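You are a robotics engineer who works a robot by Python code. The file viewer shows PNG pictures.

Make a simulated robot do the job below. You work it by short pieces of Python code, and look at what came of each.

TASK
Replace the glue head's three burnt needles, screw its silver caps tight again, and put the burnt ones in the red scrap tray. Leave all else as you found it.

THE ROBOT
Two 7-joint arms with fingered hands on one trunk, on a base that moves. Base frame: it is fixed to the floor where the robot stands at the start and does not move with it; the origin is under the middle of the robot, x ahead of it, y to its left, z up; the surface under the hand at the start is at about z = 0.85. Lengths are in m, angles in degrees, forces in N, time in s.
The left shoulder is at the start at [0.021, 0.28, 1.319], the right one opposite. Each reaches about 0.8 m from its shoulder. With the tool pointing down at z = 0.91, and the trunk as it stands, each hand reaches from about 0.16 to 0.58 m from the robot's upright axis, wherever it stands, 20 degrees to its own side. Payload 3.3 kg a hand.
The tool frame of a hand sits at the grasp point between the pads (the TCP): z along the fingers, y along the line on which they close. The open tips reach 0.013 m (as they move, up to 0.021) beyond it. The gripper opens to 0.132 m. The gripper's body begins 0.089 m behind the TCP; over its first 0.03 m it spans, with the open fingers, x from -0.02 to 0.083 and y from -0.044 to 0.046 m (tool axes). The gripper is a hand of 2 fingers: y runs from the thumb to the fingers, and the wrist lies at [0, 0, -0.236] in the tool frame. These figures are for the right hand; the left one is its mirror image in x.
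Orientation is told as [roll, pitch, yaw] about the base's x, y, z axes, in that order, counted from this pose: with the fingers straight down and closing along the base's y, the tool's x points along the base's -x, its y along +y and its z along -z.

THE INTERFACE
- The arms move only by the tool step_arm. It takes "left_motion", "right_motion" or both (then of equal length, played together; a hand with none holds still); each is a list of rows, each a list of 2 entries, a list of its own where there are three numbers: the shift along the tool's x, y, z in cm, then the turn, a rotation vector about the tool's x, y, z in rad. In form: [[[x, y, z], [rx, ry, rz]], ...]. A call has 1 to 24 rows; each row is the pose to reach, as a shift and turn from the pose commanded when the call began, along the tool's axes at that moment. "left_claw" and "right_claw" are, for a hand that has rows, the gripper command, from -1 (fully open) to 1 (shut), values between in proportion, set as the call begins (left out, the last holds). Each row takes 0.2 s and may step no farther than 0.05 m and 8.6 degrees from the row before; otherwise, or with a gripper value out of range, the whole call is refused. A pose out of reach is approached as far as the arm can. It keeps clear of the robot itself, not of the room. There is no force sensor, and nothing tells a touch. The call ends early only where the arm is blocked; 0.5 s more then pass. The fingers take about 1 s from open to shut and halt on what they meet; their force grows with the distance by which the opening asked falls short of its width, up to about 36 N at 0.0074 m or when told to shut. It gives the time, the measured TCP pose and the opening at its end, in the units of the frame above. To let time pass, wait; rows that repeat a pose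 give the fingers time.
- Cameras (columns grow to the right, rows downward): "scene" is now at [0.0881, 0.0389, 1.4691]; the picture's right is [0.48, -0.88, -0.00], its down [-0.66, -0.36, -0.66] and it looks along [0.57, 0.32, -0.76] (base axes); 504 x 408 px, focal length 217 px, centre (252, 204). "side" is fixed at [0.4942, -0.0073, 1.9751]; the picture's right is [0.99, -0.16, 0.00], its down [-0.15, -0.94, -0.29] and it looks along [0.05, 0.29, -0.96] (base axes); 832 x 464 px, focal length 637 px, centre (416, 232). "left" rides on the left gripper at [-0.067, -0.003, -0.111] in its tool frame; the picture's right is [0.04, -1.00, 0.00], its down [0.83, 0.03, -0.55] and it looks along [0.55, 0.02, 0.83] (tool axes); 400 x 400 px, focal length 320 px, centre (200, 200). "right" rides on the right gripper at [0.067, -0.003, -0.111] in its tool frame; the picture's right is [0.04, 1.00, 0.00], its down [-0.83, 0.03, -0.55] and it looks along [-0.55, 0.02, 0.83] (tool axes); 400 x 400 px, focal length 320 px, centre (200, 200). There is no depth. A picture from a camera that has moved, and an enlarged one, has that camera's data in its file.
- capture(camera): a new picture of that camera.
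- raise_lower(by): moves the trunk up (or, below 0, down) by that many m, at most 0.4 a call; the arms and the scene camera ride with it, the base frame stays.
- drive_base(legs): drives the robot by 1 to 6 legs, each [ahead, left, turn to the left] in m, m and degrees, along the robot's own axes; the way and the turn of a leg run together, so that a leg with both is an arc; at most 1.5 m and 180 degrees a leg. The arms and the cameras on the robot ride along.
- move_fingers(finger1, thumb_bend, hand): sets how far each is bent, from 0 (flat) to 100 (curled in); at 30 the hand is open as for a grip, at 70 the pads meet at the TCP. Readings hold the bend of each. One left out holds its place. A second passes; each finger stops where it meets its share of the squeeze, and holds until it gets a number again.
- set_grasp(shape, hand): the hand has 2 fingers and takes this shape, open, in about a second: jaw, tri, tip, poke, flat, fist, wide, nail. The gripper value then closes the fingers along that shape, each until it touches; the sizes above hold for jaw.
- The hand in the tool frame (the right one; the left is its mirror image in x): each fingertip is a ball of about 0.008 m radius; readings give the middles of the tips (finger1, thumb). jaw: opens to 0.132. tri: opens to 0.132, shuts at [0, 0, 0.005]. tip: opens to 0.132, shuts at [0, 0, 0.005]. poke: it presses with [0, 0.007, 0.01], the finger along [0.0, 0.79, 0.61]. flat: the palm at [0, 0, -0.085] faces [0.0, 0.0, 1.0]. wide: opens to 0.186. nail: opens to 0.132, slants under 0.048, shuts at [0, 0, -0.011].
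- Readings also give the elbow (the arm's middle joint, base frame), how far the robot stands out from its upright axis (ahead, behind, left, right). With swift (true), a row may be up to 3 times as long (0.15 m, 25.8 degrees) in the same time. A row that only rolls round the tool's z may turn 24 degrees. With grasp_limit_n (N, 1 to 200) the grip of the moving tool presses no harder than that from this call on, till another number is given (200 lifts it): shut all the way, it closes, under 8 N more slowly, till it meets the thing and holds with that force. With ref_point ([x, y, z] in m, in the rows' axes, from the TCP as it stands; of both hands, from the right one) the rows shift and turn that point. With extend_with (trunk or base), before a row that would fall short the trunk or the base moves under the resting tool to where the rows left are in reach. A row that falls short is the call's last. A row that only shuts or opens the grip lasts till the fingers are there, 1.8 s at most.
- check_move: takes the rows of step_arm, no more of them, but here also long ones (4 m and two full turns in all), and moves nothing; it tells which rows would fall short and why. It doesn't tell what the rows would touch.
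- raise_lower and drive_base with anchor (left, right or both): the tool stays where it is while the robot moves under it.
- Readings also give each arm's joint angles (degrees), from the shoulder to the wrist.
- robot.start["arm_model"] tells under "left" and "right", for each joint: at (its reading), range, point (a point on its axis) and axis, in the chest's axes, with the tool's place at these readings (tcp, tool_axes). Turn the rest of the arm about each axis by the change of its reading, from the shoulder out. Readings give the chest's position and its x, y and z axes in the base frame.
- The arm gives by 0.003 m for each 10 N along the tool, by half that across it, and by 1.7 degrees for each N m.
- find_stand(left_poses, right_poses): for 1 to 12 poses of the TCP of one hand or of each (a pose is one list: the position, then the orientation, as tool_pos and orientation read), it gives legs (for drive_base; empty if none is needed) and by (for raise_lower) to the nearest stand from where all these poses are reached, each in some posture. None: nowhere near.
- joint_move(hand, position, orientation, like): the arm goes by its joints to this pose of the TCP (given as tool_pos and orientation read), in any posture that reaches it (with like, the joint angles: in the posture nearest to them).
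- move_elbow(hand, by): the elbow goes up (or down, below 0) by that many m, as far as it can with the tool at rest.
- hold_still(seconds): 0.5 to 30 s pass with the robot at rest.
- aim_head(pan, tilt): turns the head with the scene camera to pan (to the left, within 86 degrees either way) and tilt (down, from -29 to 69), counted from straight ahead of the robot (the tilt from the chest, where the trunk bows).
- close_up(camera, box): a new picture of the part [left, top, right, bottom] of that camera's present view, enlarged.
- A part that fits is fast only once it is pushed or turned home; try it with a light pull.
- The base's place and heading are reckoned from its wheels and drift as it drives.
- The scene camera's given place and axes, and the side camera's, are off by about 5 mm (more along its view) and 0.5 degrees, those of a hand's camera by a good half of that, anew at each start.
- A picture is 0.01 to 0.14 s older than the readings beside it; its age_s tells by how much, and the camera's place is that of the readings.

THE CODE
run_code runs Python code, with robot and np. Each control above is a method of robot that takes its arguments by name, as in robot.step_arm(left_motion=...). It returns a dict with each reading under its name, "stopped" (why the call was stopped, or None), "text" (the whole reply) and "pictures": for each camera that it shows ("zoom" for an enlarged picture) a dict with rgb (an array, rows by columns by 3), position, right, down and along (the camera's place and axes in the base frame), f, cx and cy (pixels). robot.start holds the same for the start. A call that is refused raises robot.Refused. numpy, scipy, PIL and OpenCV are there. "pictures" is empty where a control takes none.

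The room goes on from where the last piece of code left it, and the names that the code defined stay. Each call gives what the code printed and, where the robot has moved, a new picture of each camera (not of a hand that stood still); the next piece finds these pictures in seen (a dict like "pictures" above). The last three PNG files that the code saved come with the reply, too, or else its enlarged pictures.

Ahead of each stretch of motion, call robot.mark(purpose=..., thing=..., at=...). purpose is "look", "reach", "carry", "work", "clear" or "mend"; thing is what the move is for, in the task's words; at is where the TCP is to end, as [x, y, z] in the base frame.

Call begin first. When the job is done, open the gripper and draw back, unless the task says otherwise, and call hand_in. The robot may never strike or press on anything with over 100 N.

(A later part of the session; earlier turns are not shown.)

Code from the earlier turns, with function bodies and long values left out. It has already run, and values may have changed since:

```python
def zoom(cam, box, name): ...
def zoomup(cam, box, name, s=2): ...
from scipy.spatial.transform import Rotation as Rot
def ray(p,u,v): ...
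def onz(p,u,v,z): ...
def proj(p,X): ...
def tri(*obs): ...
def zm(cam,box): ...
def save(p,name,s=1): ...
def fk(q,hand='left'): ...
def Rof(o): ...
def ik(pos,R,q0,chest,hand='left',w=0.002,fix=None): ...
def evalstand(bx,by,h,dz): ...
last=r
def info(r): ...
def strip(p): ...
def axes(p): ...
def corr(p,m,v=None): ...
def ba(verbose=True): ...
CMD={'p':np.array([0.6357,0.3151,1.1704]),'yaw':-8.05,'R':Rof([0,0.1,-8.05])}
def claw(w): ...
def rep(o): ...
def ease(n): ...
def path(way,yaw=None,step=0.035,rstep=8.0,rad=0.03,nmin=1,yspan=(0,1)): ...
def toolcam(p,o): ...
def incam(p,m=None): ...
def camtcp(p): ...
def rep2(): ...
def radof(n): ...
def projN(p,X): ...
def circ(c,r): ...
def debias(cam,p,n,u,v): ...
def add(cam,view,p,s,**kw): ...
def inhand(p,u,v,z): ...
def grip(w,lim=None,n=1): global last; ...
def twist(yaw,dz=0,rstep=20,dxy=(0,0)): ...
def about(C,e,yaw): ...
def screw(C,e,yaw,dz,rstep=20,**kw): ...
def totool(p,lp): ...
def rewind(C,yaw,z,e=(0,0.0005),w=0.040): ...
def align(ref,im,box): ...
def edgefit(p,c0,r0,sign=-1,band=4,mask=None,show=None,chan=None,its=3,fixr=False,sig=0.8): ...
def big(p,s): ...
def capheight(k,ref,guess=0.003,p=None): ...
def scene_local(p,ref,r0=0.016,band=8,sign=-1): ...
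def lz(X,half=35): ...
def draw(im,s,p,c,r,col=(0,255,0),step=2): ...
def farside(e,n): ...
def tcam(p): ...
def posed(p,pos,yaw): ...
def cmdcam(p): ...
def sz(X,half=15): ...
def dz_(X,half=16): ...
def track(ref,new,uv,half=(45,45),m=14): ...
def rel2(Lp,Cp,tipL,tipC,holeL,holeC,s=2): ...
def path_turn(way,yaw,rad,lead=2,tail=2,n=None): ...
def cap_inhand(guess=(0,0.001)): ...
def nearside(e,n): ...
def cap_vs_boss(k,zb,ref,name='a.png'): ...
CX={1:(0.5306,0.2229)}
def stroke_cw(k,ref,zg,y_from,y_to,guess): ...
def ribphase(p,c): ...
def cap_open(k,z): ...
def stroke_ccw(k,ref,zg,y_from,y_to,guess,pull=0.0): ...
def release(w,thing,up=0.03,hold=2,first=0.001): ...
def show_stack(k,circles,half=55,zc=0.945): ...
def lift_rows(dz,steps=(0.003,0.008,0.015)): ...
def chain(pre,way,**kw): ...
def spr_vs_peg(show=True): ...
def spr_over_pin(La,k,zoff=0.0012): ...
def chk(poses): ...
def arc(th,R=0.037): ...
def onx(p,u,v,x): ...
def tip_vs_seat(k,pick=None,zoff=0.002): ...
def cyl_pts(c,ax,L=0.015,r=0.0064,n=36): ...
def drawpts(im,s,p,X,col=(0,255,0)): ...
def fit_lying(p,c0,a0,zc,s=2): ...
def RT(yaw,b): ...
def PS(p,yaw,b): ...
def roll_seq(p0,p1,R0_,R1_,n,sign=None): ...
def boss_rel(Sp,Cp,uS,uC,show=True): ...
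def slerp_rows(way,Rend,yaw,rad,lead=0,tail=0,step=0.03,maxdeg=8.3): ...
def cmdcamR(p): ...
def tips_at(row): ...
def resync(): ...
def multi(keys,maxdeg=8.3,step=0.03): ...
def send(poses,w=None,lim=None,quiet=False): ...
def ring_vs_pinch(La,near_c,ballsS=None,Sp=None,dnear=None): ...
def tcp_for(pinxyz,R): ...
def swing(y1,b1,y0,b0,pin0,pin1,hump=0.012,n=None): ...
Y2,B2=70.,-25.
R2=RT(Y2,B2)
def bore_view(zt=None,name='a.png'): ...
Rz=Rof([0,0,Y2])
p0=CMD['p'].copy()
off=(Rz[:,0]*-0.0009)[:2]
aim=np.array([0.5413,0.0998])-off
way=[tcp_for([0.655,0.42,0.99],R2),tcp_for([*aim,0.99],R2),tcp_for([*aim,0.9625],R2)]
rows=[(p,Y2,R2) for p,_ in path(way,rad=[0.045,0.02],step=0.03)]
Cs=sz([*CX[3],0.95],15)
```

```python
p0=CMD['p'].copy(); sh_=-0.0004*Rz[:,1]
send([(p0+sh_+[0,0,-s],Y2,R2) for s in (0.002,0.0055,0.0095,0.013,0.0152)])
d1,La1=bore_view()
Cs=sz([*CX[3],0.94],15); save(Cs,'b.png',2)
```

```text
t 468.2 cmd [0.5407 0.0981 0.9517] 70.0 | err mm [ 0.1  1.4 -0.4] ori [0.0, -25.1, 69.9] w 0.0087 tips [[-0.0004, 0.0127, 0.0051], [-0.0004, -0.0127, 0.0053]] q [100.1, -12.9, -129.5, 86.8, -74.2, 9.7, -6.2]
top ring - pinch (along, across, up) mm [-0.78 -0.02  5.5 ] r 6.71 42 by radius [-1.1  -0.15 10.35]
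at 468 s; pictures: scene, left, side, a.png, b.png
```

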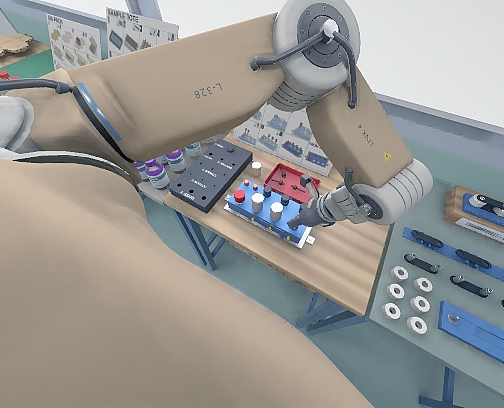

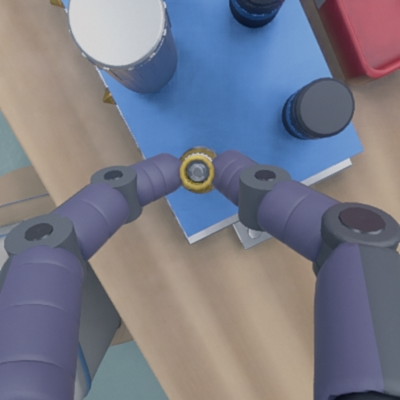

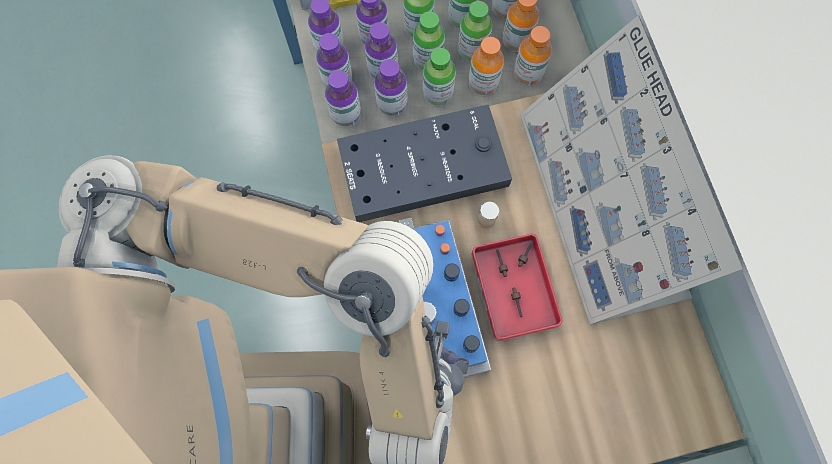

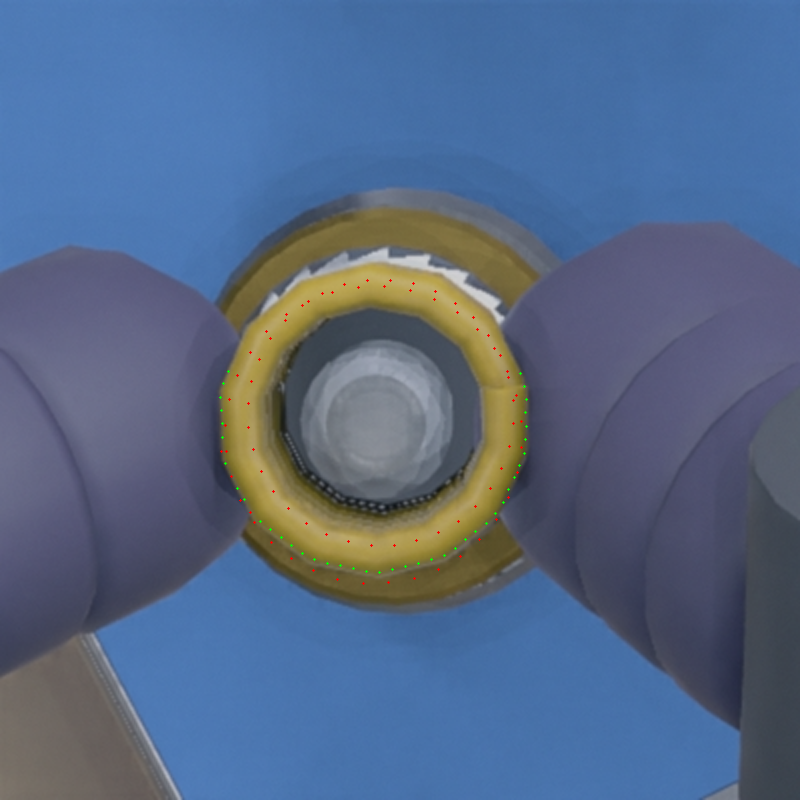

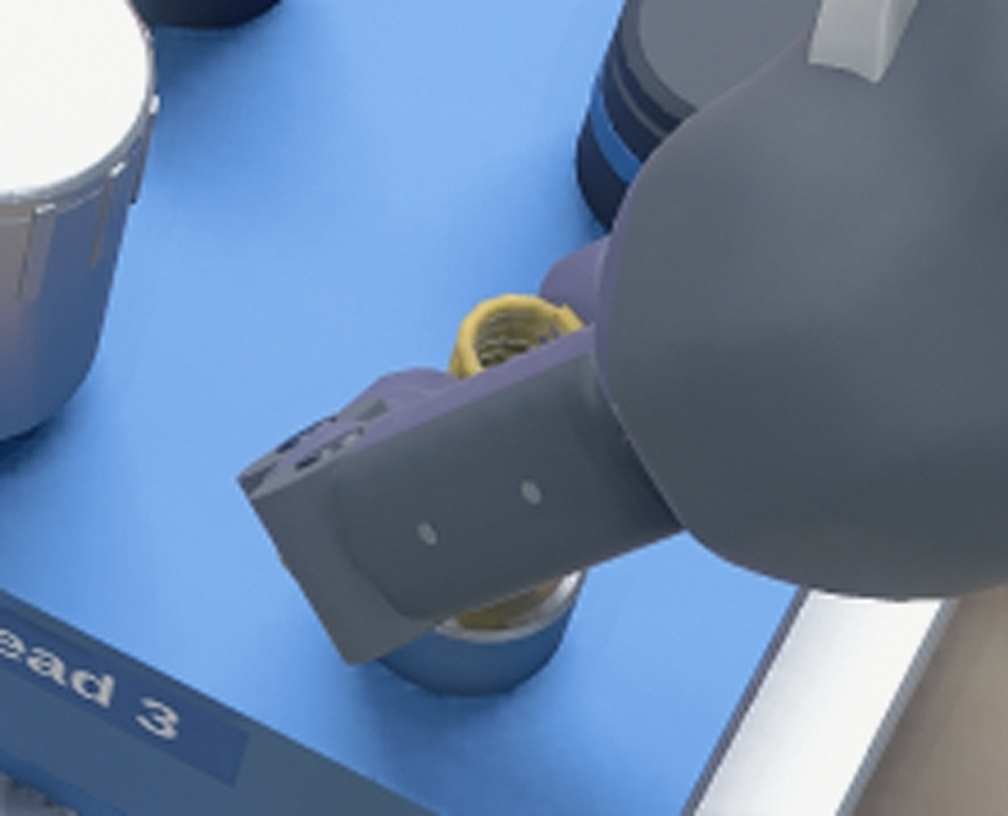

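```python
robot.mark(purpose="clear", thing="third spring on the new needle", at=[float(v) for v in CMD['p']+[0,0,0.02]])
p0=CMD['p'].copy()
send([(p0+[0,0,s],Y2,R2) for s in (0.0005,0.001,0.007,0.020)],w=0.046)
La2=cmdcamR(zm('left',[140,100,260,220])); save(La2,'b.png',2)
S=dz_([0.68,0.33,0.9],16); c,r_,n=edgefit(S,[0.68,0.33,0.9015],0.016,band=25,its=5); print('side: cap',c,r_,n)
cp=c[:2]+[0.0005,0.0010]
robot.mark(purpose="reach", thing="third silver cap on the table", at=[float(cp[0]),float(cp[1]),0.8955])
pp=path([(p0[0],p0[1],1.0),(*cp,1.0),(*cp,0.8955)],rad=[0.022,0.05],nmin=26); N=len(pp)
rows=[]
ys=np.concatenate([[0],np.full(8,7.0),np.full(N-10,(182-56)/(N-10)),[0]]).cumsum()+70
for i,(p,_) in enumerate(pp):
    b=-25*(1-np.clip(i/8,0,1)); rows.append((p,float(ys[i]),RT(ys[i],b)))
print(N,ys[-1],max(np.degrees(np.linalg.norm(Rot.from_matrix(a[2].T@b[2]).as_rotvec())) for a,b in zip(rows,rows[1:])))
print(chk(rows[:24]).split('\n')[0][:300])
send(rows); rep2()
La=cmdcam(zm('left',[100,80,300,280])); im=big(La,2)
c,r_,n=edgefit(La,[*cp,0.9015],0.016,band=14,mask=farside,show=(im,2),its=4); print('cap at',c,round(r_*1000,2),n,'rel',np.round((c-CMD['p'])*1000,2))
save(im,'a.png')
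Cs=sz([*CX[3],0.935],15); save(Cs,'c.png',2)
```

```text
t 470.2 cmd [0.5407 0.0981 0.9717] 70.0 | err mm [-0.4  1.4  0.4] ori [-0.2, -25.0, 69.9] w 0.0445 tips [[0.0001, 0.0309, 0.0058], [0.0006, -0.032, 0.0042]] q [103.0, -11.7, -127.4, 89.5, -75.6, 11.0, -5.9]
side: cap [0.6789 0.3312 0.9015] 0.01601862749366566 72
26 252.0 7.875000000000024
every row is in reach
t 476.1 cmd [0.6794 0.3322 0.9128] 244.1 | err mm [-1.2  0.6 -0.6] ori [-0.1, 0.2, -115.9] w 0.0448 tips [[0.0001, 0.0309, 0.0058], [0.0006, -0.032, 0.0042]] q [84.1, 33.3, -109.4, 48.7, -69.0, 10.6, 90.4]
t 476.8 cmd [0.6794 0.3322 0.8955] 252.0 | err mm [-0.9  1.9  1.9] ori [-0.3, 0.0, -108.3] w 0.0448 tips [[0.0001, 0.0309, 0.0058], [0.0006, -0.032, 0.0042]] q [81.2, 31.6, -108.0, 44.2, -68.3, 10.3, 95.4]
  cam-derived err mm [-0.2 -0.4 -0.2] ori [  -0.2     0.1  -108.36]
cap at [0.6798 0.3323 0.9015] 16.01 45 rel [0.45 0.05 6.  ]
at 477 s; pictures: scene, left, side, b.png, a.png, c.png
```

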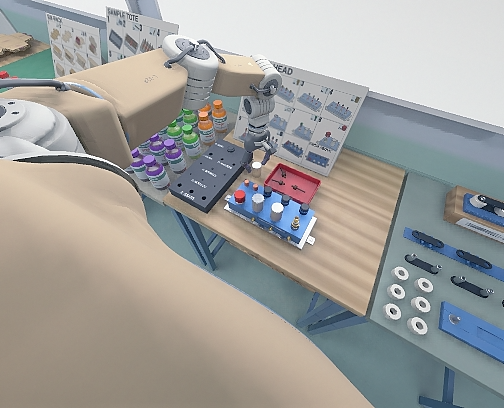

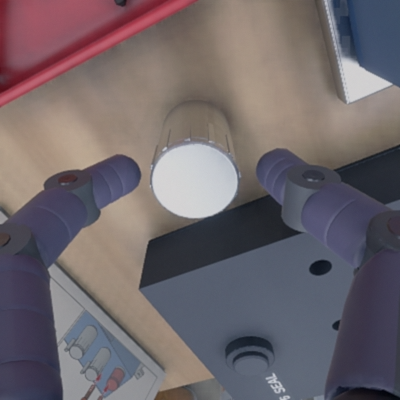

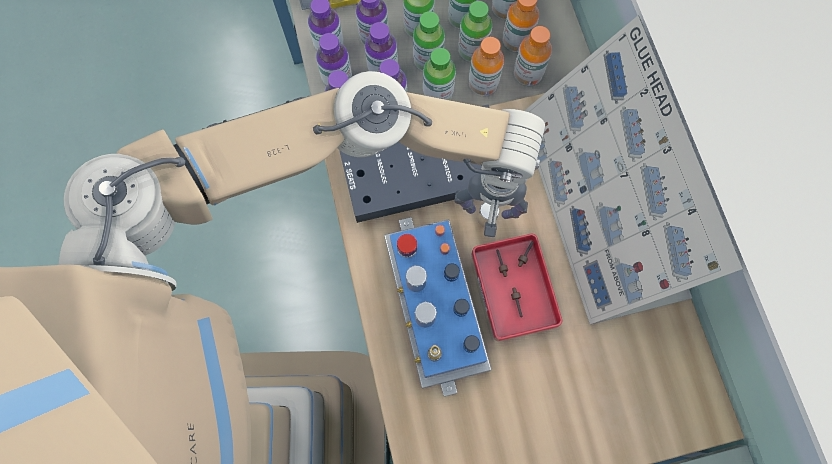

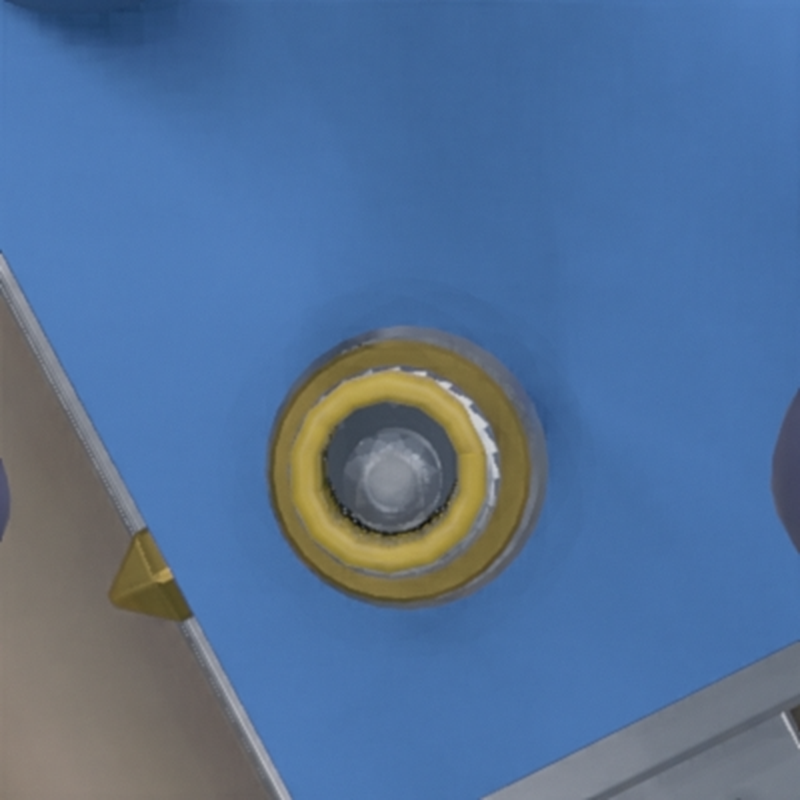

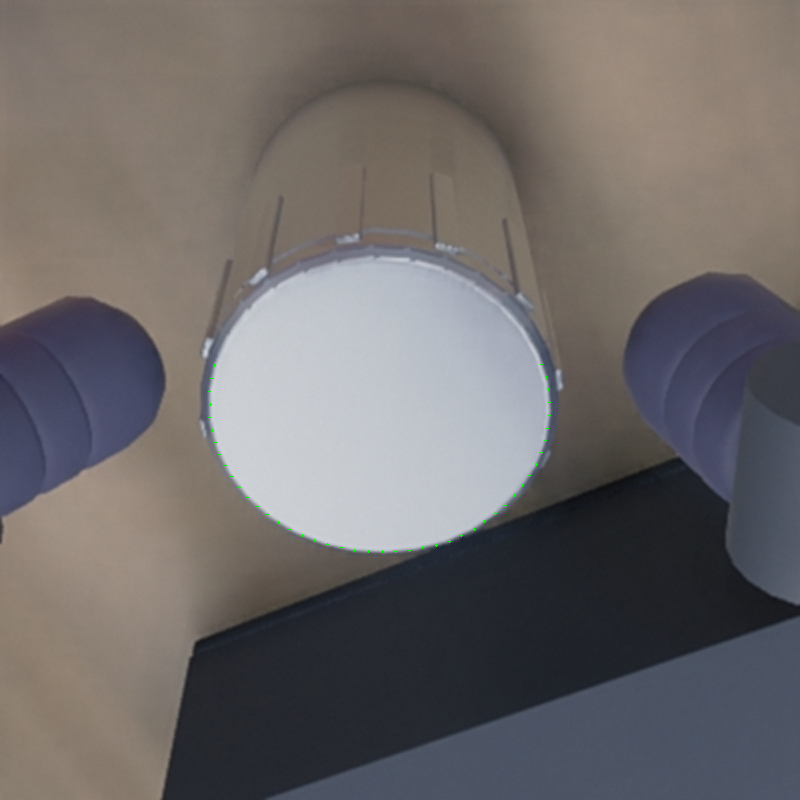

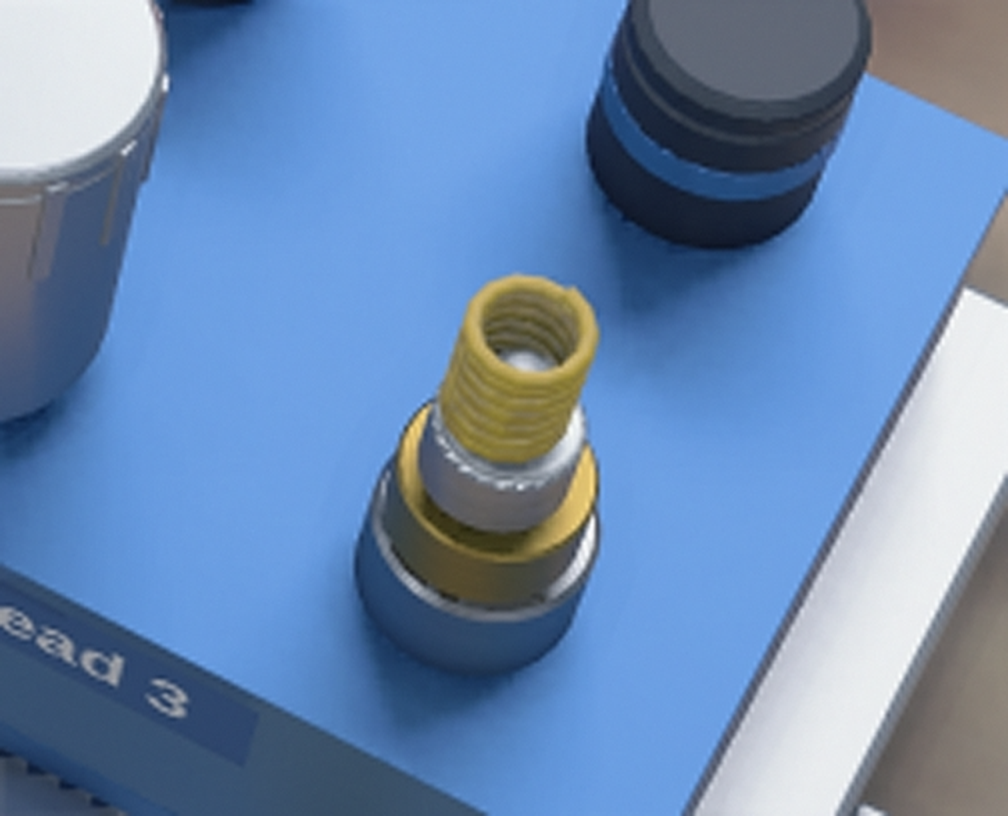

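```python
grip(0,lim=200)
c,im,p_=cap_inhand(); save(im,'c.png')
assert 0.026<last['left_width']<0.036
T3=about(CX[3],c[:2],252); print(T3)
robot.mark(purpose="carry", thing="third silver cap onto its boss", at=[float(T3[0]),float(T3[1]),0.9575])
rows=chain(lift_rows(0.02),[(*cp,1.025),(*T3,1.025),(*T3,1.006)],rad=[0.05,0.018])
t=chk(rows).split('\n')[0]; print(len(rows),t[:300]); assert 'every row' in t
send(rows); rep2()
c,im,p_=cap_inhand()
print(cap_vs_boss(3,CMD['p'][2]-0.0445,'cap2'))
```

```text
t 478.2 cmd [0.6794 0.3322 0.8955] 252.0 | err mm [-0.8  1.8  1.8] ori [-0.2, 0.0, -108.3] w 0.0263 tips [[-0.0004, 0.022, 0.0059], [0.0001, -0.0207, 0.0047]] q [81.2, 31.7, -108.0, 44.3, -68.2, 10.3, 95.5]
  cap in hand [ 0.75  0.77 -6.  ] r 16.09 39 by radius [ 0.41  0.74 -6.57]
[0.54   0.0994]
18 every row is in reach
t 483.0 cmd [0.54   0.0994 1.006 ] 252.0 | err mm [-0.5  0.5  0.5] ori [-0.1, 0.2, -107.9] w 0.0262 tips [[-0.0004, 0.022, 0.0059], [0.0001, -0.0207, 0.0047]] q [103.9, 17.6, -112.5, 104.0, -69.4, 8.2, 165.4]
  cam-derived err mm [0.5 0.4 0.9] ori [  -0.01    0.07 -107.91]
  cap in hand [ 0.69  1.   -6.  ] r 16.16 41 by radius [ 0.05  0.95 -7.06]
hand: mouth-boss [-0.15  0.79] 21 26
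scene: top-axis [ 1.9  -0.31] 15.78 47 mouth-axis [0.87 0.26] 25
(array([-0.0002,  0.0008]), array([0.0009, 0.0003]))
at 483 s; pictures: scene, left, side, c.png, a.png, b.png
```

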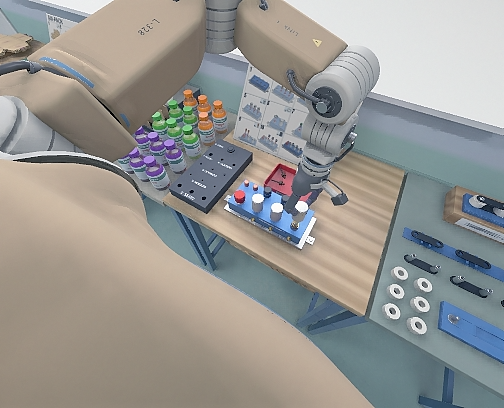

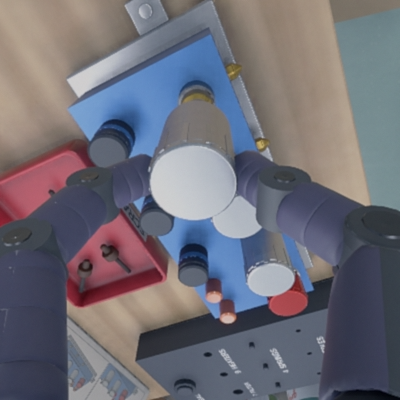

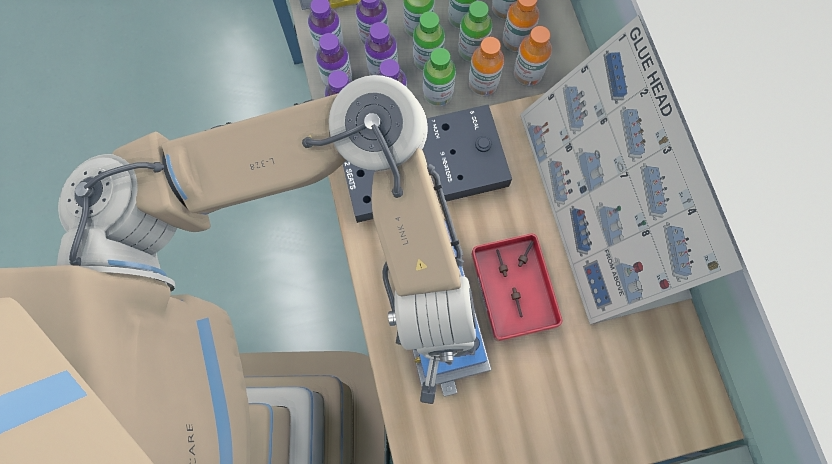

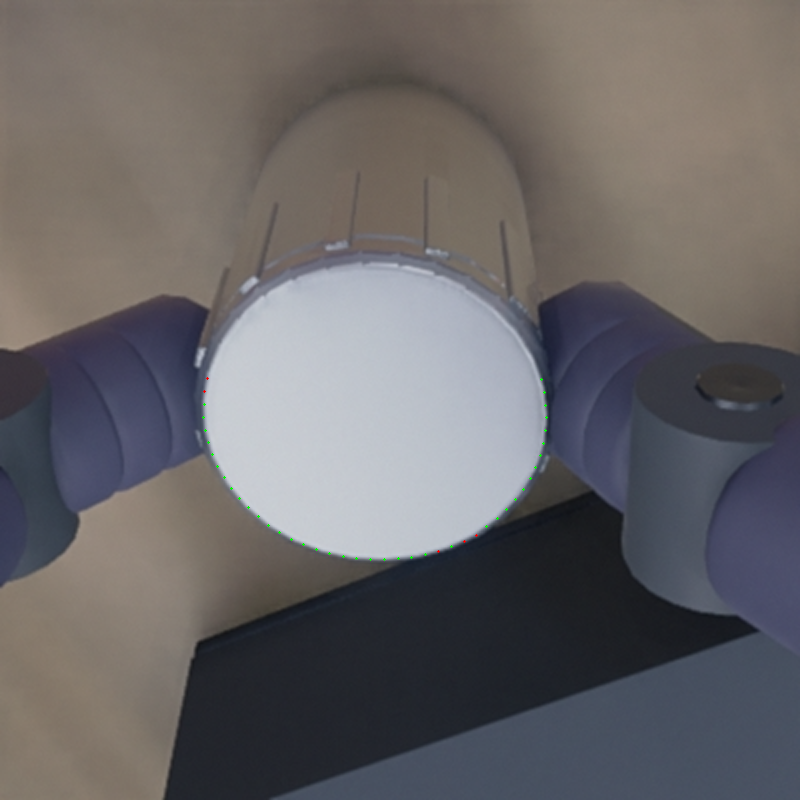

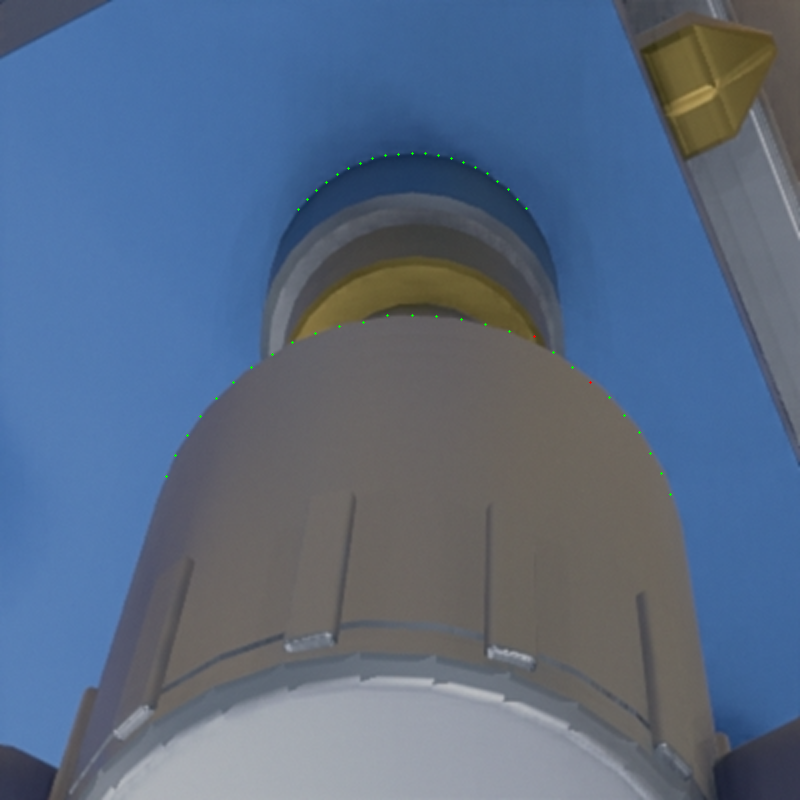

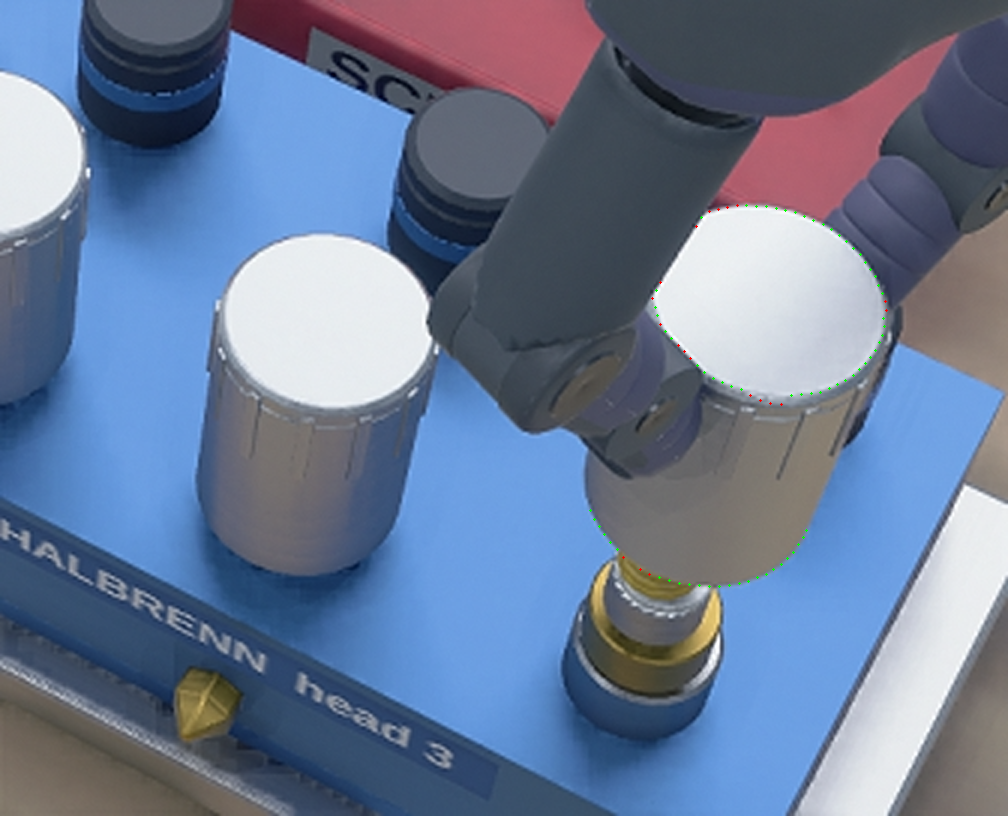

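```python
T3=T3+[0.0,-0.0002]
send(path([(*T3,0.974)],step=0.01)); rep2()
print(cap_vs_boss(3,CMD['p'][2]-0.044,'cap2'))
```

```text
t 484.4 cmd [0.54   0.0992 0.974 ] 252.0 | err mm [0.7 0.5 0.2] ori [-0.1, 0.3, -107.9] w 0.0262 tips [[-0.0004, 0.022, 0.0059], [0.0001, -0.0207, 0.0047]] q [99.4, 16.8, -114.3, 101.6, -67.3, 4.2, 163.9]
  cam-derived err mm [-0.7 -0.9 -0.7] ori [  -0.11    0.16 -107.95]
hand: mouth-boss [-0.65 -0.02] 21 25
scene: top-axis [ 0.47 -1.05] 15.77 51 mouth-axis [-0.45 -0.48] 22
(array([-0.0006, -0.    ]), array([-0.0005, -0.0005]))
at 484 s; pictures: scene, left, side, a.png, b.png
```

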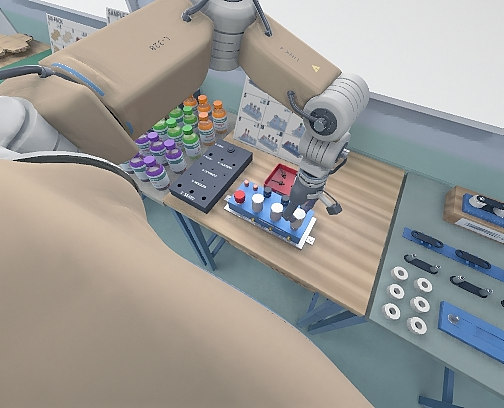

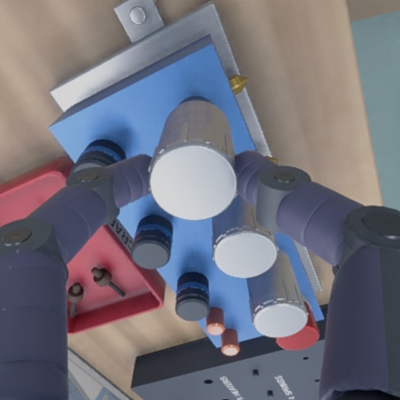

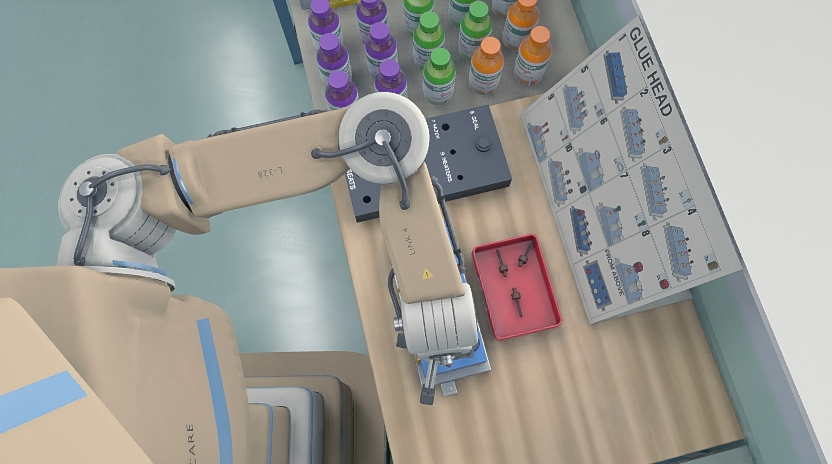

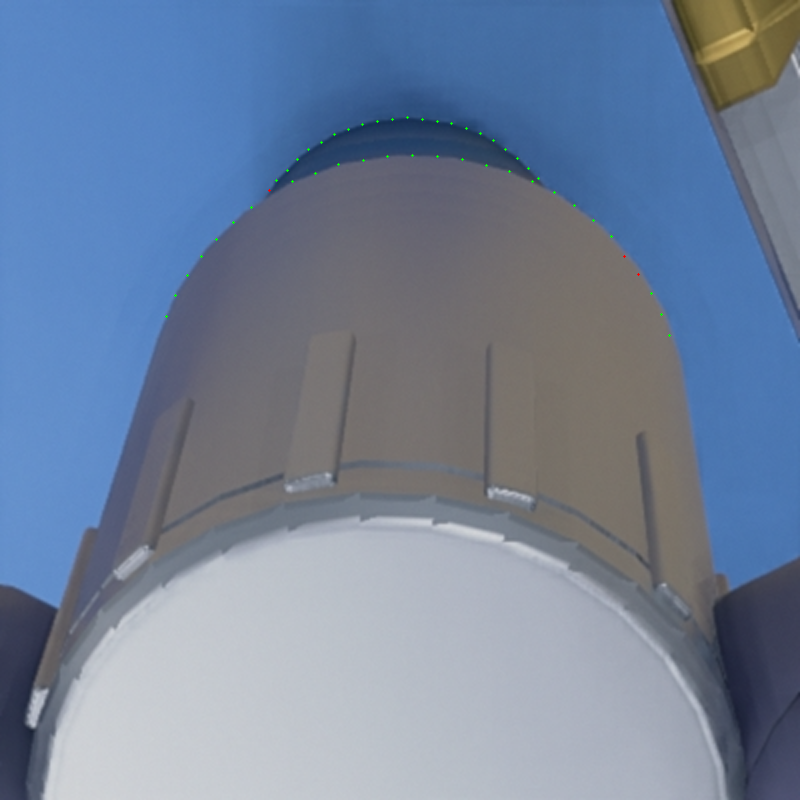

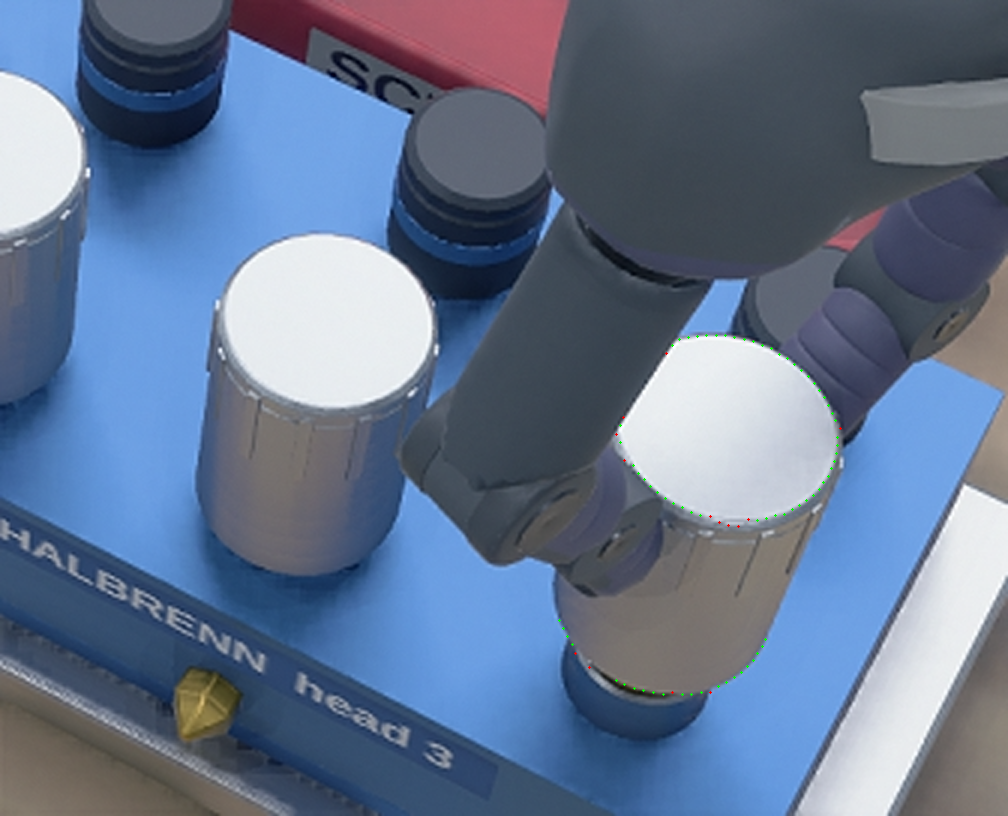

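```python
T3=T3+[0.0003,0.0002]
send([((*T3,0.972),252),((*T3,0.968),252),((*T3,0.9635),252),((*T3,0.960),252),((*T3,0.9575),252)]); rep2()
c,im,p_=cap_inhand()
h=capheight('cap3','cap2',0.006)
La=lz([*CX[3],0.93],60); Cs=sz([*CX[3],0.94],22); save(La,'a.png',2); save(Cs,'b.png',2)
```

```text
t 485.8 cmd [0.5403 0.0994 0.9575] 252 | err mm [-0.7  0.7  1.8] ori [0.0, 0.0, -107.9] w 0.0262 tips [[0.0, 0.0213, 0.0047], [0.0001, -0.0207, 0.0047]] q [97.2, 16.6, -115.1, 100.4, -66.1, 2.3, 162.9]
  cam-derived err mm [-0.1  0.   0.5] ori [   0.      0.13 -108.  ]
  cap in hand [ 0.69  0.72 -6.  ] r 16.21 44 by radius [-0.13  0.66 -7.36]
   cap3 rise mm [ 0.08 -0.35  6.17] r 15.95 15.98 55 71
at 486 s; pictures: scene, left, side, a.png, b.png
```

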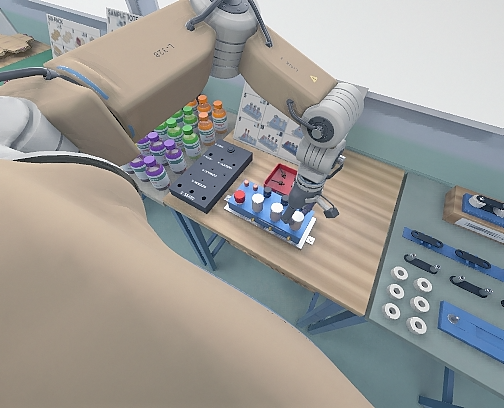

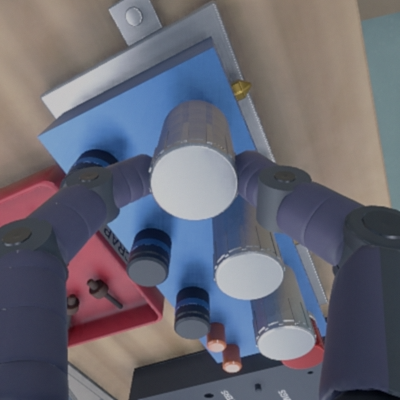

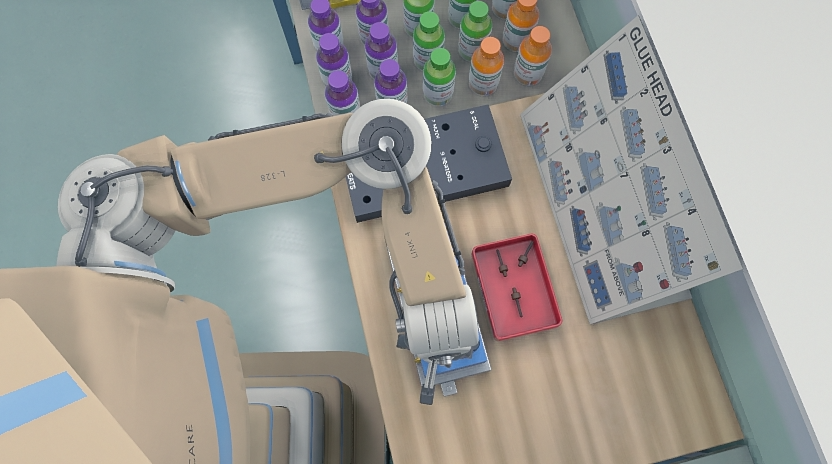

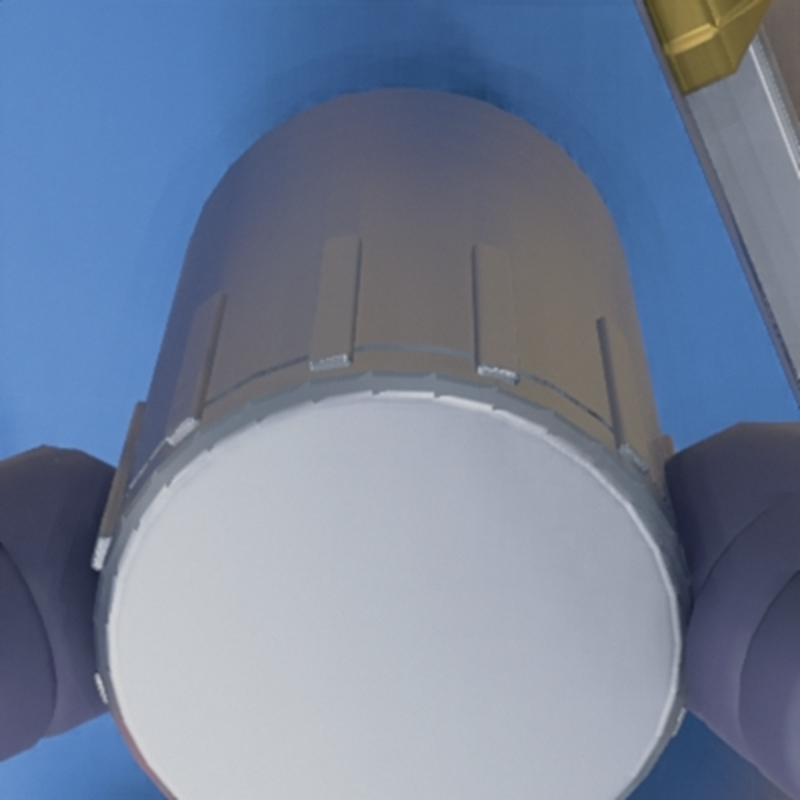

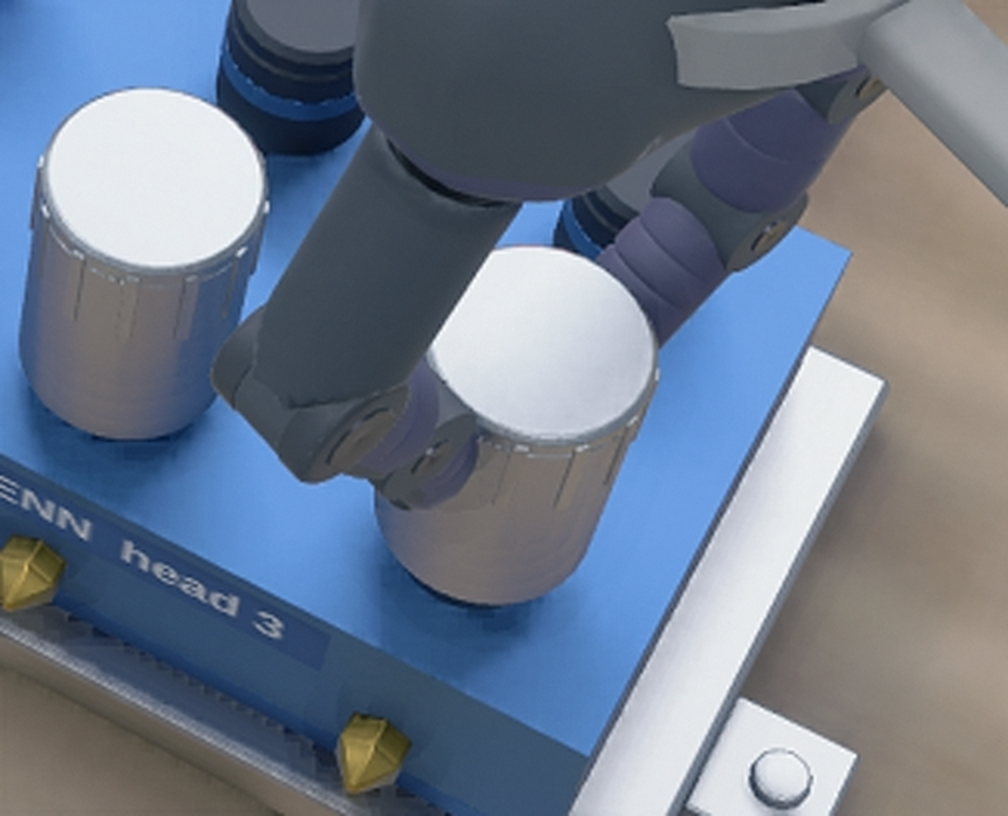

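```python
robot.mark(purpose="work", thing="screw the third silver cap tight", at=[0.541,0.0999,0.9545])
screw(CX[3],(0.0005,0.0007),-78,-0.0024,rstep=23); rep2()
c,im,p_=cap_inhand()
h=capheight('cap3','cap2',0.004)
save(im,'a.png')
```

```text
t 489.9 cmd [0.5404 0.0993 0.9551] -78.0 | err mm [-0.4  0.5  1.5] ori [0.1, 0.3, -78.3] w 0.0267 tips [[0.0, 0.0213, 0.0047], [0.0001, -0.0207, 0.0047]] q [106.6, 10.1, -132.0, 102.2, -49.2, 7.9, -161.4]
  cam-derived err mm [ 0.3 -0.5  1.2] ori [  0.2    0.36 -78.38]
  cap in hand [ 1.    0.68 -6.  ] r 16.21 43 by radius [ 0.2   0.62 -7.33]
   cap3 rise mm [ 0.07 -0.3   4.6 ] r 16.03 16.02 31 70
at 490 s; pictures: scene, left, side, a.png
```

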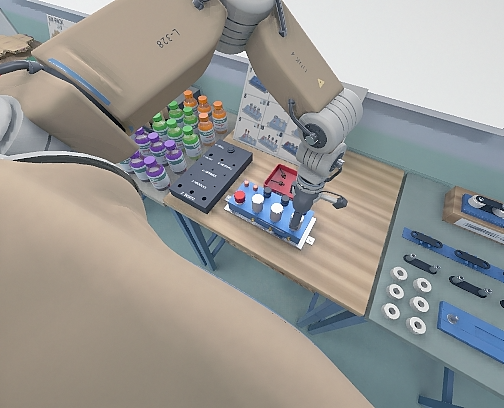

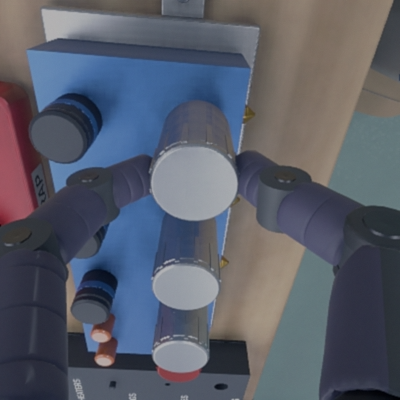

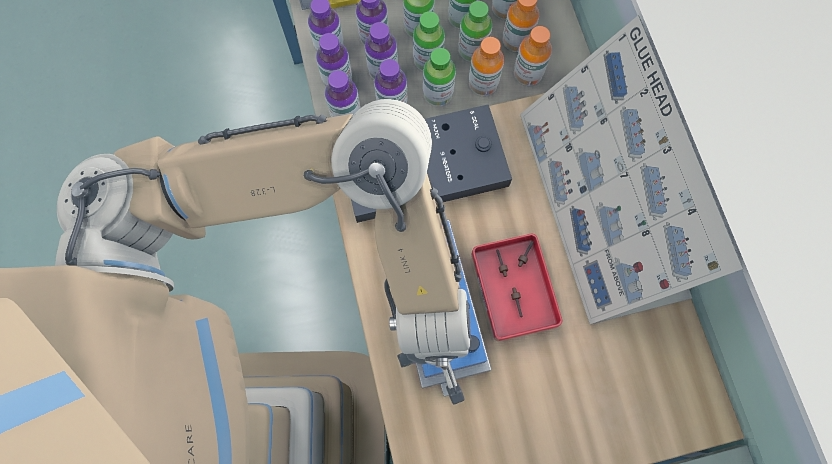

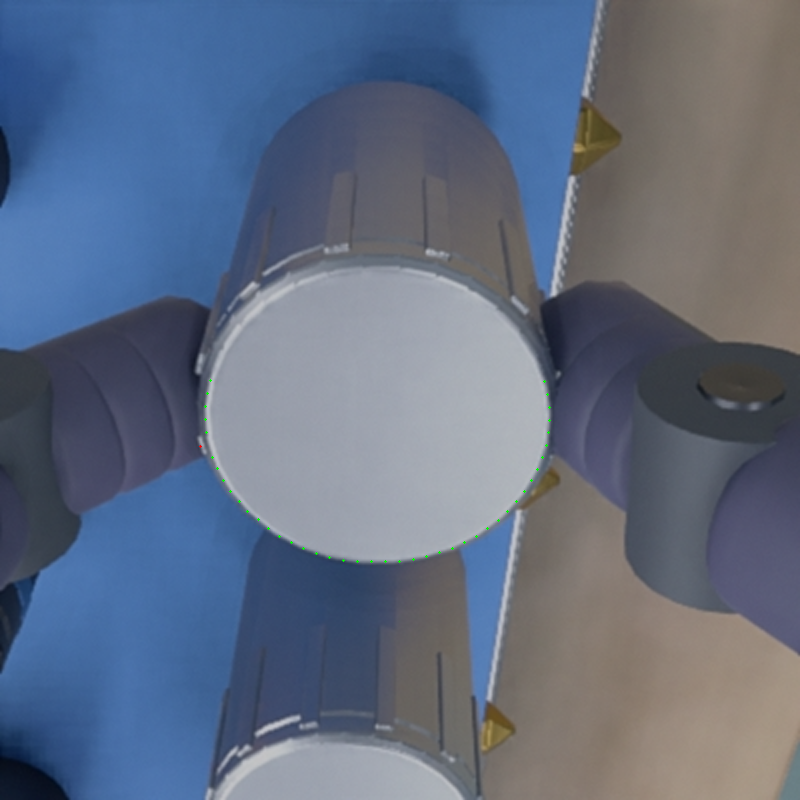

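```python
h,pa,pb=stroke_cw(3,'cap2',0.9570,252,-78,0.0042)
assert 0.0036<h<0.0048
h,pa,pb=stroke_cw(3,'cap2',0.9555,252,-78,0.0024)
print(h)
save(np.hstack([pa['rgb'],pb['rgb']]),'a.png',1.5)
```

```text
t 494.6 cmd [0.5404 0.0998 0.957 ] 252.0 | err mm [-0.8  0.9  1.1] ori [-0.4, 0.0, -108.0] w 0.041 tips [[-0.0012, 0.0276, 0.0049], [-0.0003, -0.0279, 0.0048]] q [91.5, 18.3, -107.1, 98.5, -73.3, -1.1, 159.8]
   cap3 rise mm [ 0.07 -0.28  4.2 ] r 15.96 15.97 59 71
t 495.9 cmd [0.5404 0.0998 0.957 ] 252.0 | err mm [-0.7  0.7  0.6] ori [-0.2, 0.1, -108.2] w 0.0284 tips [[0.0003, 0.0216, 0.0045], [-0.0004, -0.0197, 0.0042]] q [91.6, 18.4, -107.1, 98.7, -73.3, -1.2, 159.7]
  cap in hand [ 0.75  1.15 -6.  ] r 16.36 43 by radius [-0.64  1.05 -8.29]
t 500.1 cmd [0.5403 0.0993 0.9552] -78.0 | err mm [-0.3  1.1 -0.2] ori [0.0, 0.2, -78.0] w 0.0284 tips [[0.0003, 0.0216, 0.0045], [-0.0004, -0.0197, 0.0042]] q [106.6, 10.2, -131.8, 102.3, -49.3, 8.1, -161.0]
  cam-derived err mm [-0.6  0.7 -0.6] ori [  0.05   0.31 -78.13]
  cap in hand [ 0.93  1.22 -6.  ] r 16.31 43 by radius [-0.28  1.12 -8.  ]
t 505.3 cmd [0.5404 0.0998 0.9555] 252.0 | err mm [-1.1  0.2  0.9] ori [-0.1, 0.0, -107.9] w 0.04 tips [[0.0003, 0.0269, 0.0052], [-0.0004, -0.0284, 0.0032]] q [90.1, 18.4, -105.5, 98.0, -74.6, -2.3, 159.2]
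   cap3 rise mm [ 0.08 -0.34  2.41] r 15.98 15.98 58 71
t 506.7 cmd [0.5404 0.0998 0.9555] 252.0 | err mm [-0.  -0.6 -0.1] ori [-0.1, 0.1, -108.2] w 0.0299 tips [[0.0001, 0.0218, 0.0044], [0.0003, -0.0196, 0.0029]] q [90.0, 18.4, -105.6, 98.1, -74.5, -2.5, 159.0]
  cap in hand [ 1.16  0.93 -6.  ] r 16.28 44 by radius [ 0.09  0.86 -7.75]
t 510.9 cmd [0.5403 0.0993 0.9537] -78.0 | err mm [0.1 1.1 0.7] ori [0.1, 0.2, -78.3] w 0.0299 tips [[0.0001, 0.0218, 0.0044], [0.0003, -0.0196, 0.0029]] q [106.9, 10.2, -131.9, 102.6, -49.2, 8.0, -161.0]
  cam-derived err mm [-1.9  0.2 -1.4] ori [  0.17   0.19 -78.17]
  cap in hand [ 1.22  0.97 -6.  ] r 16.22 44 by radius [ 0.36  0.91 -7.4 ]
0.0024052113029746636
at 511 s; pictures: scene, left, side, a.png
```

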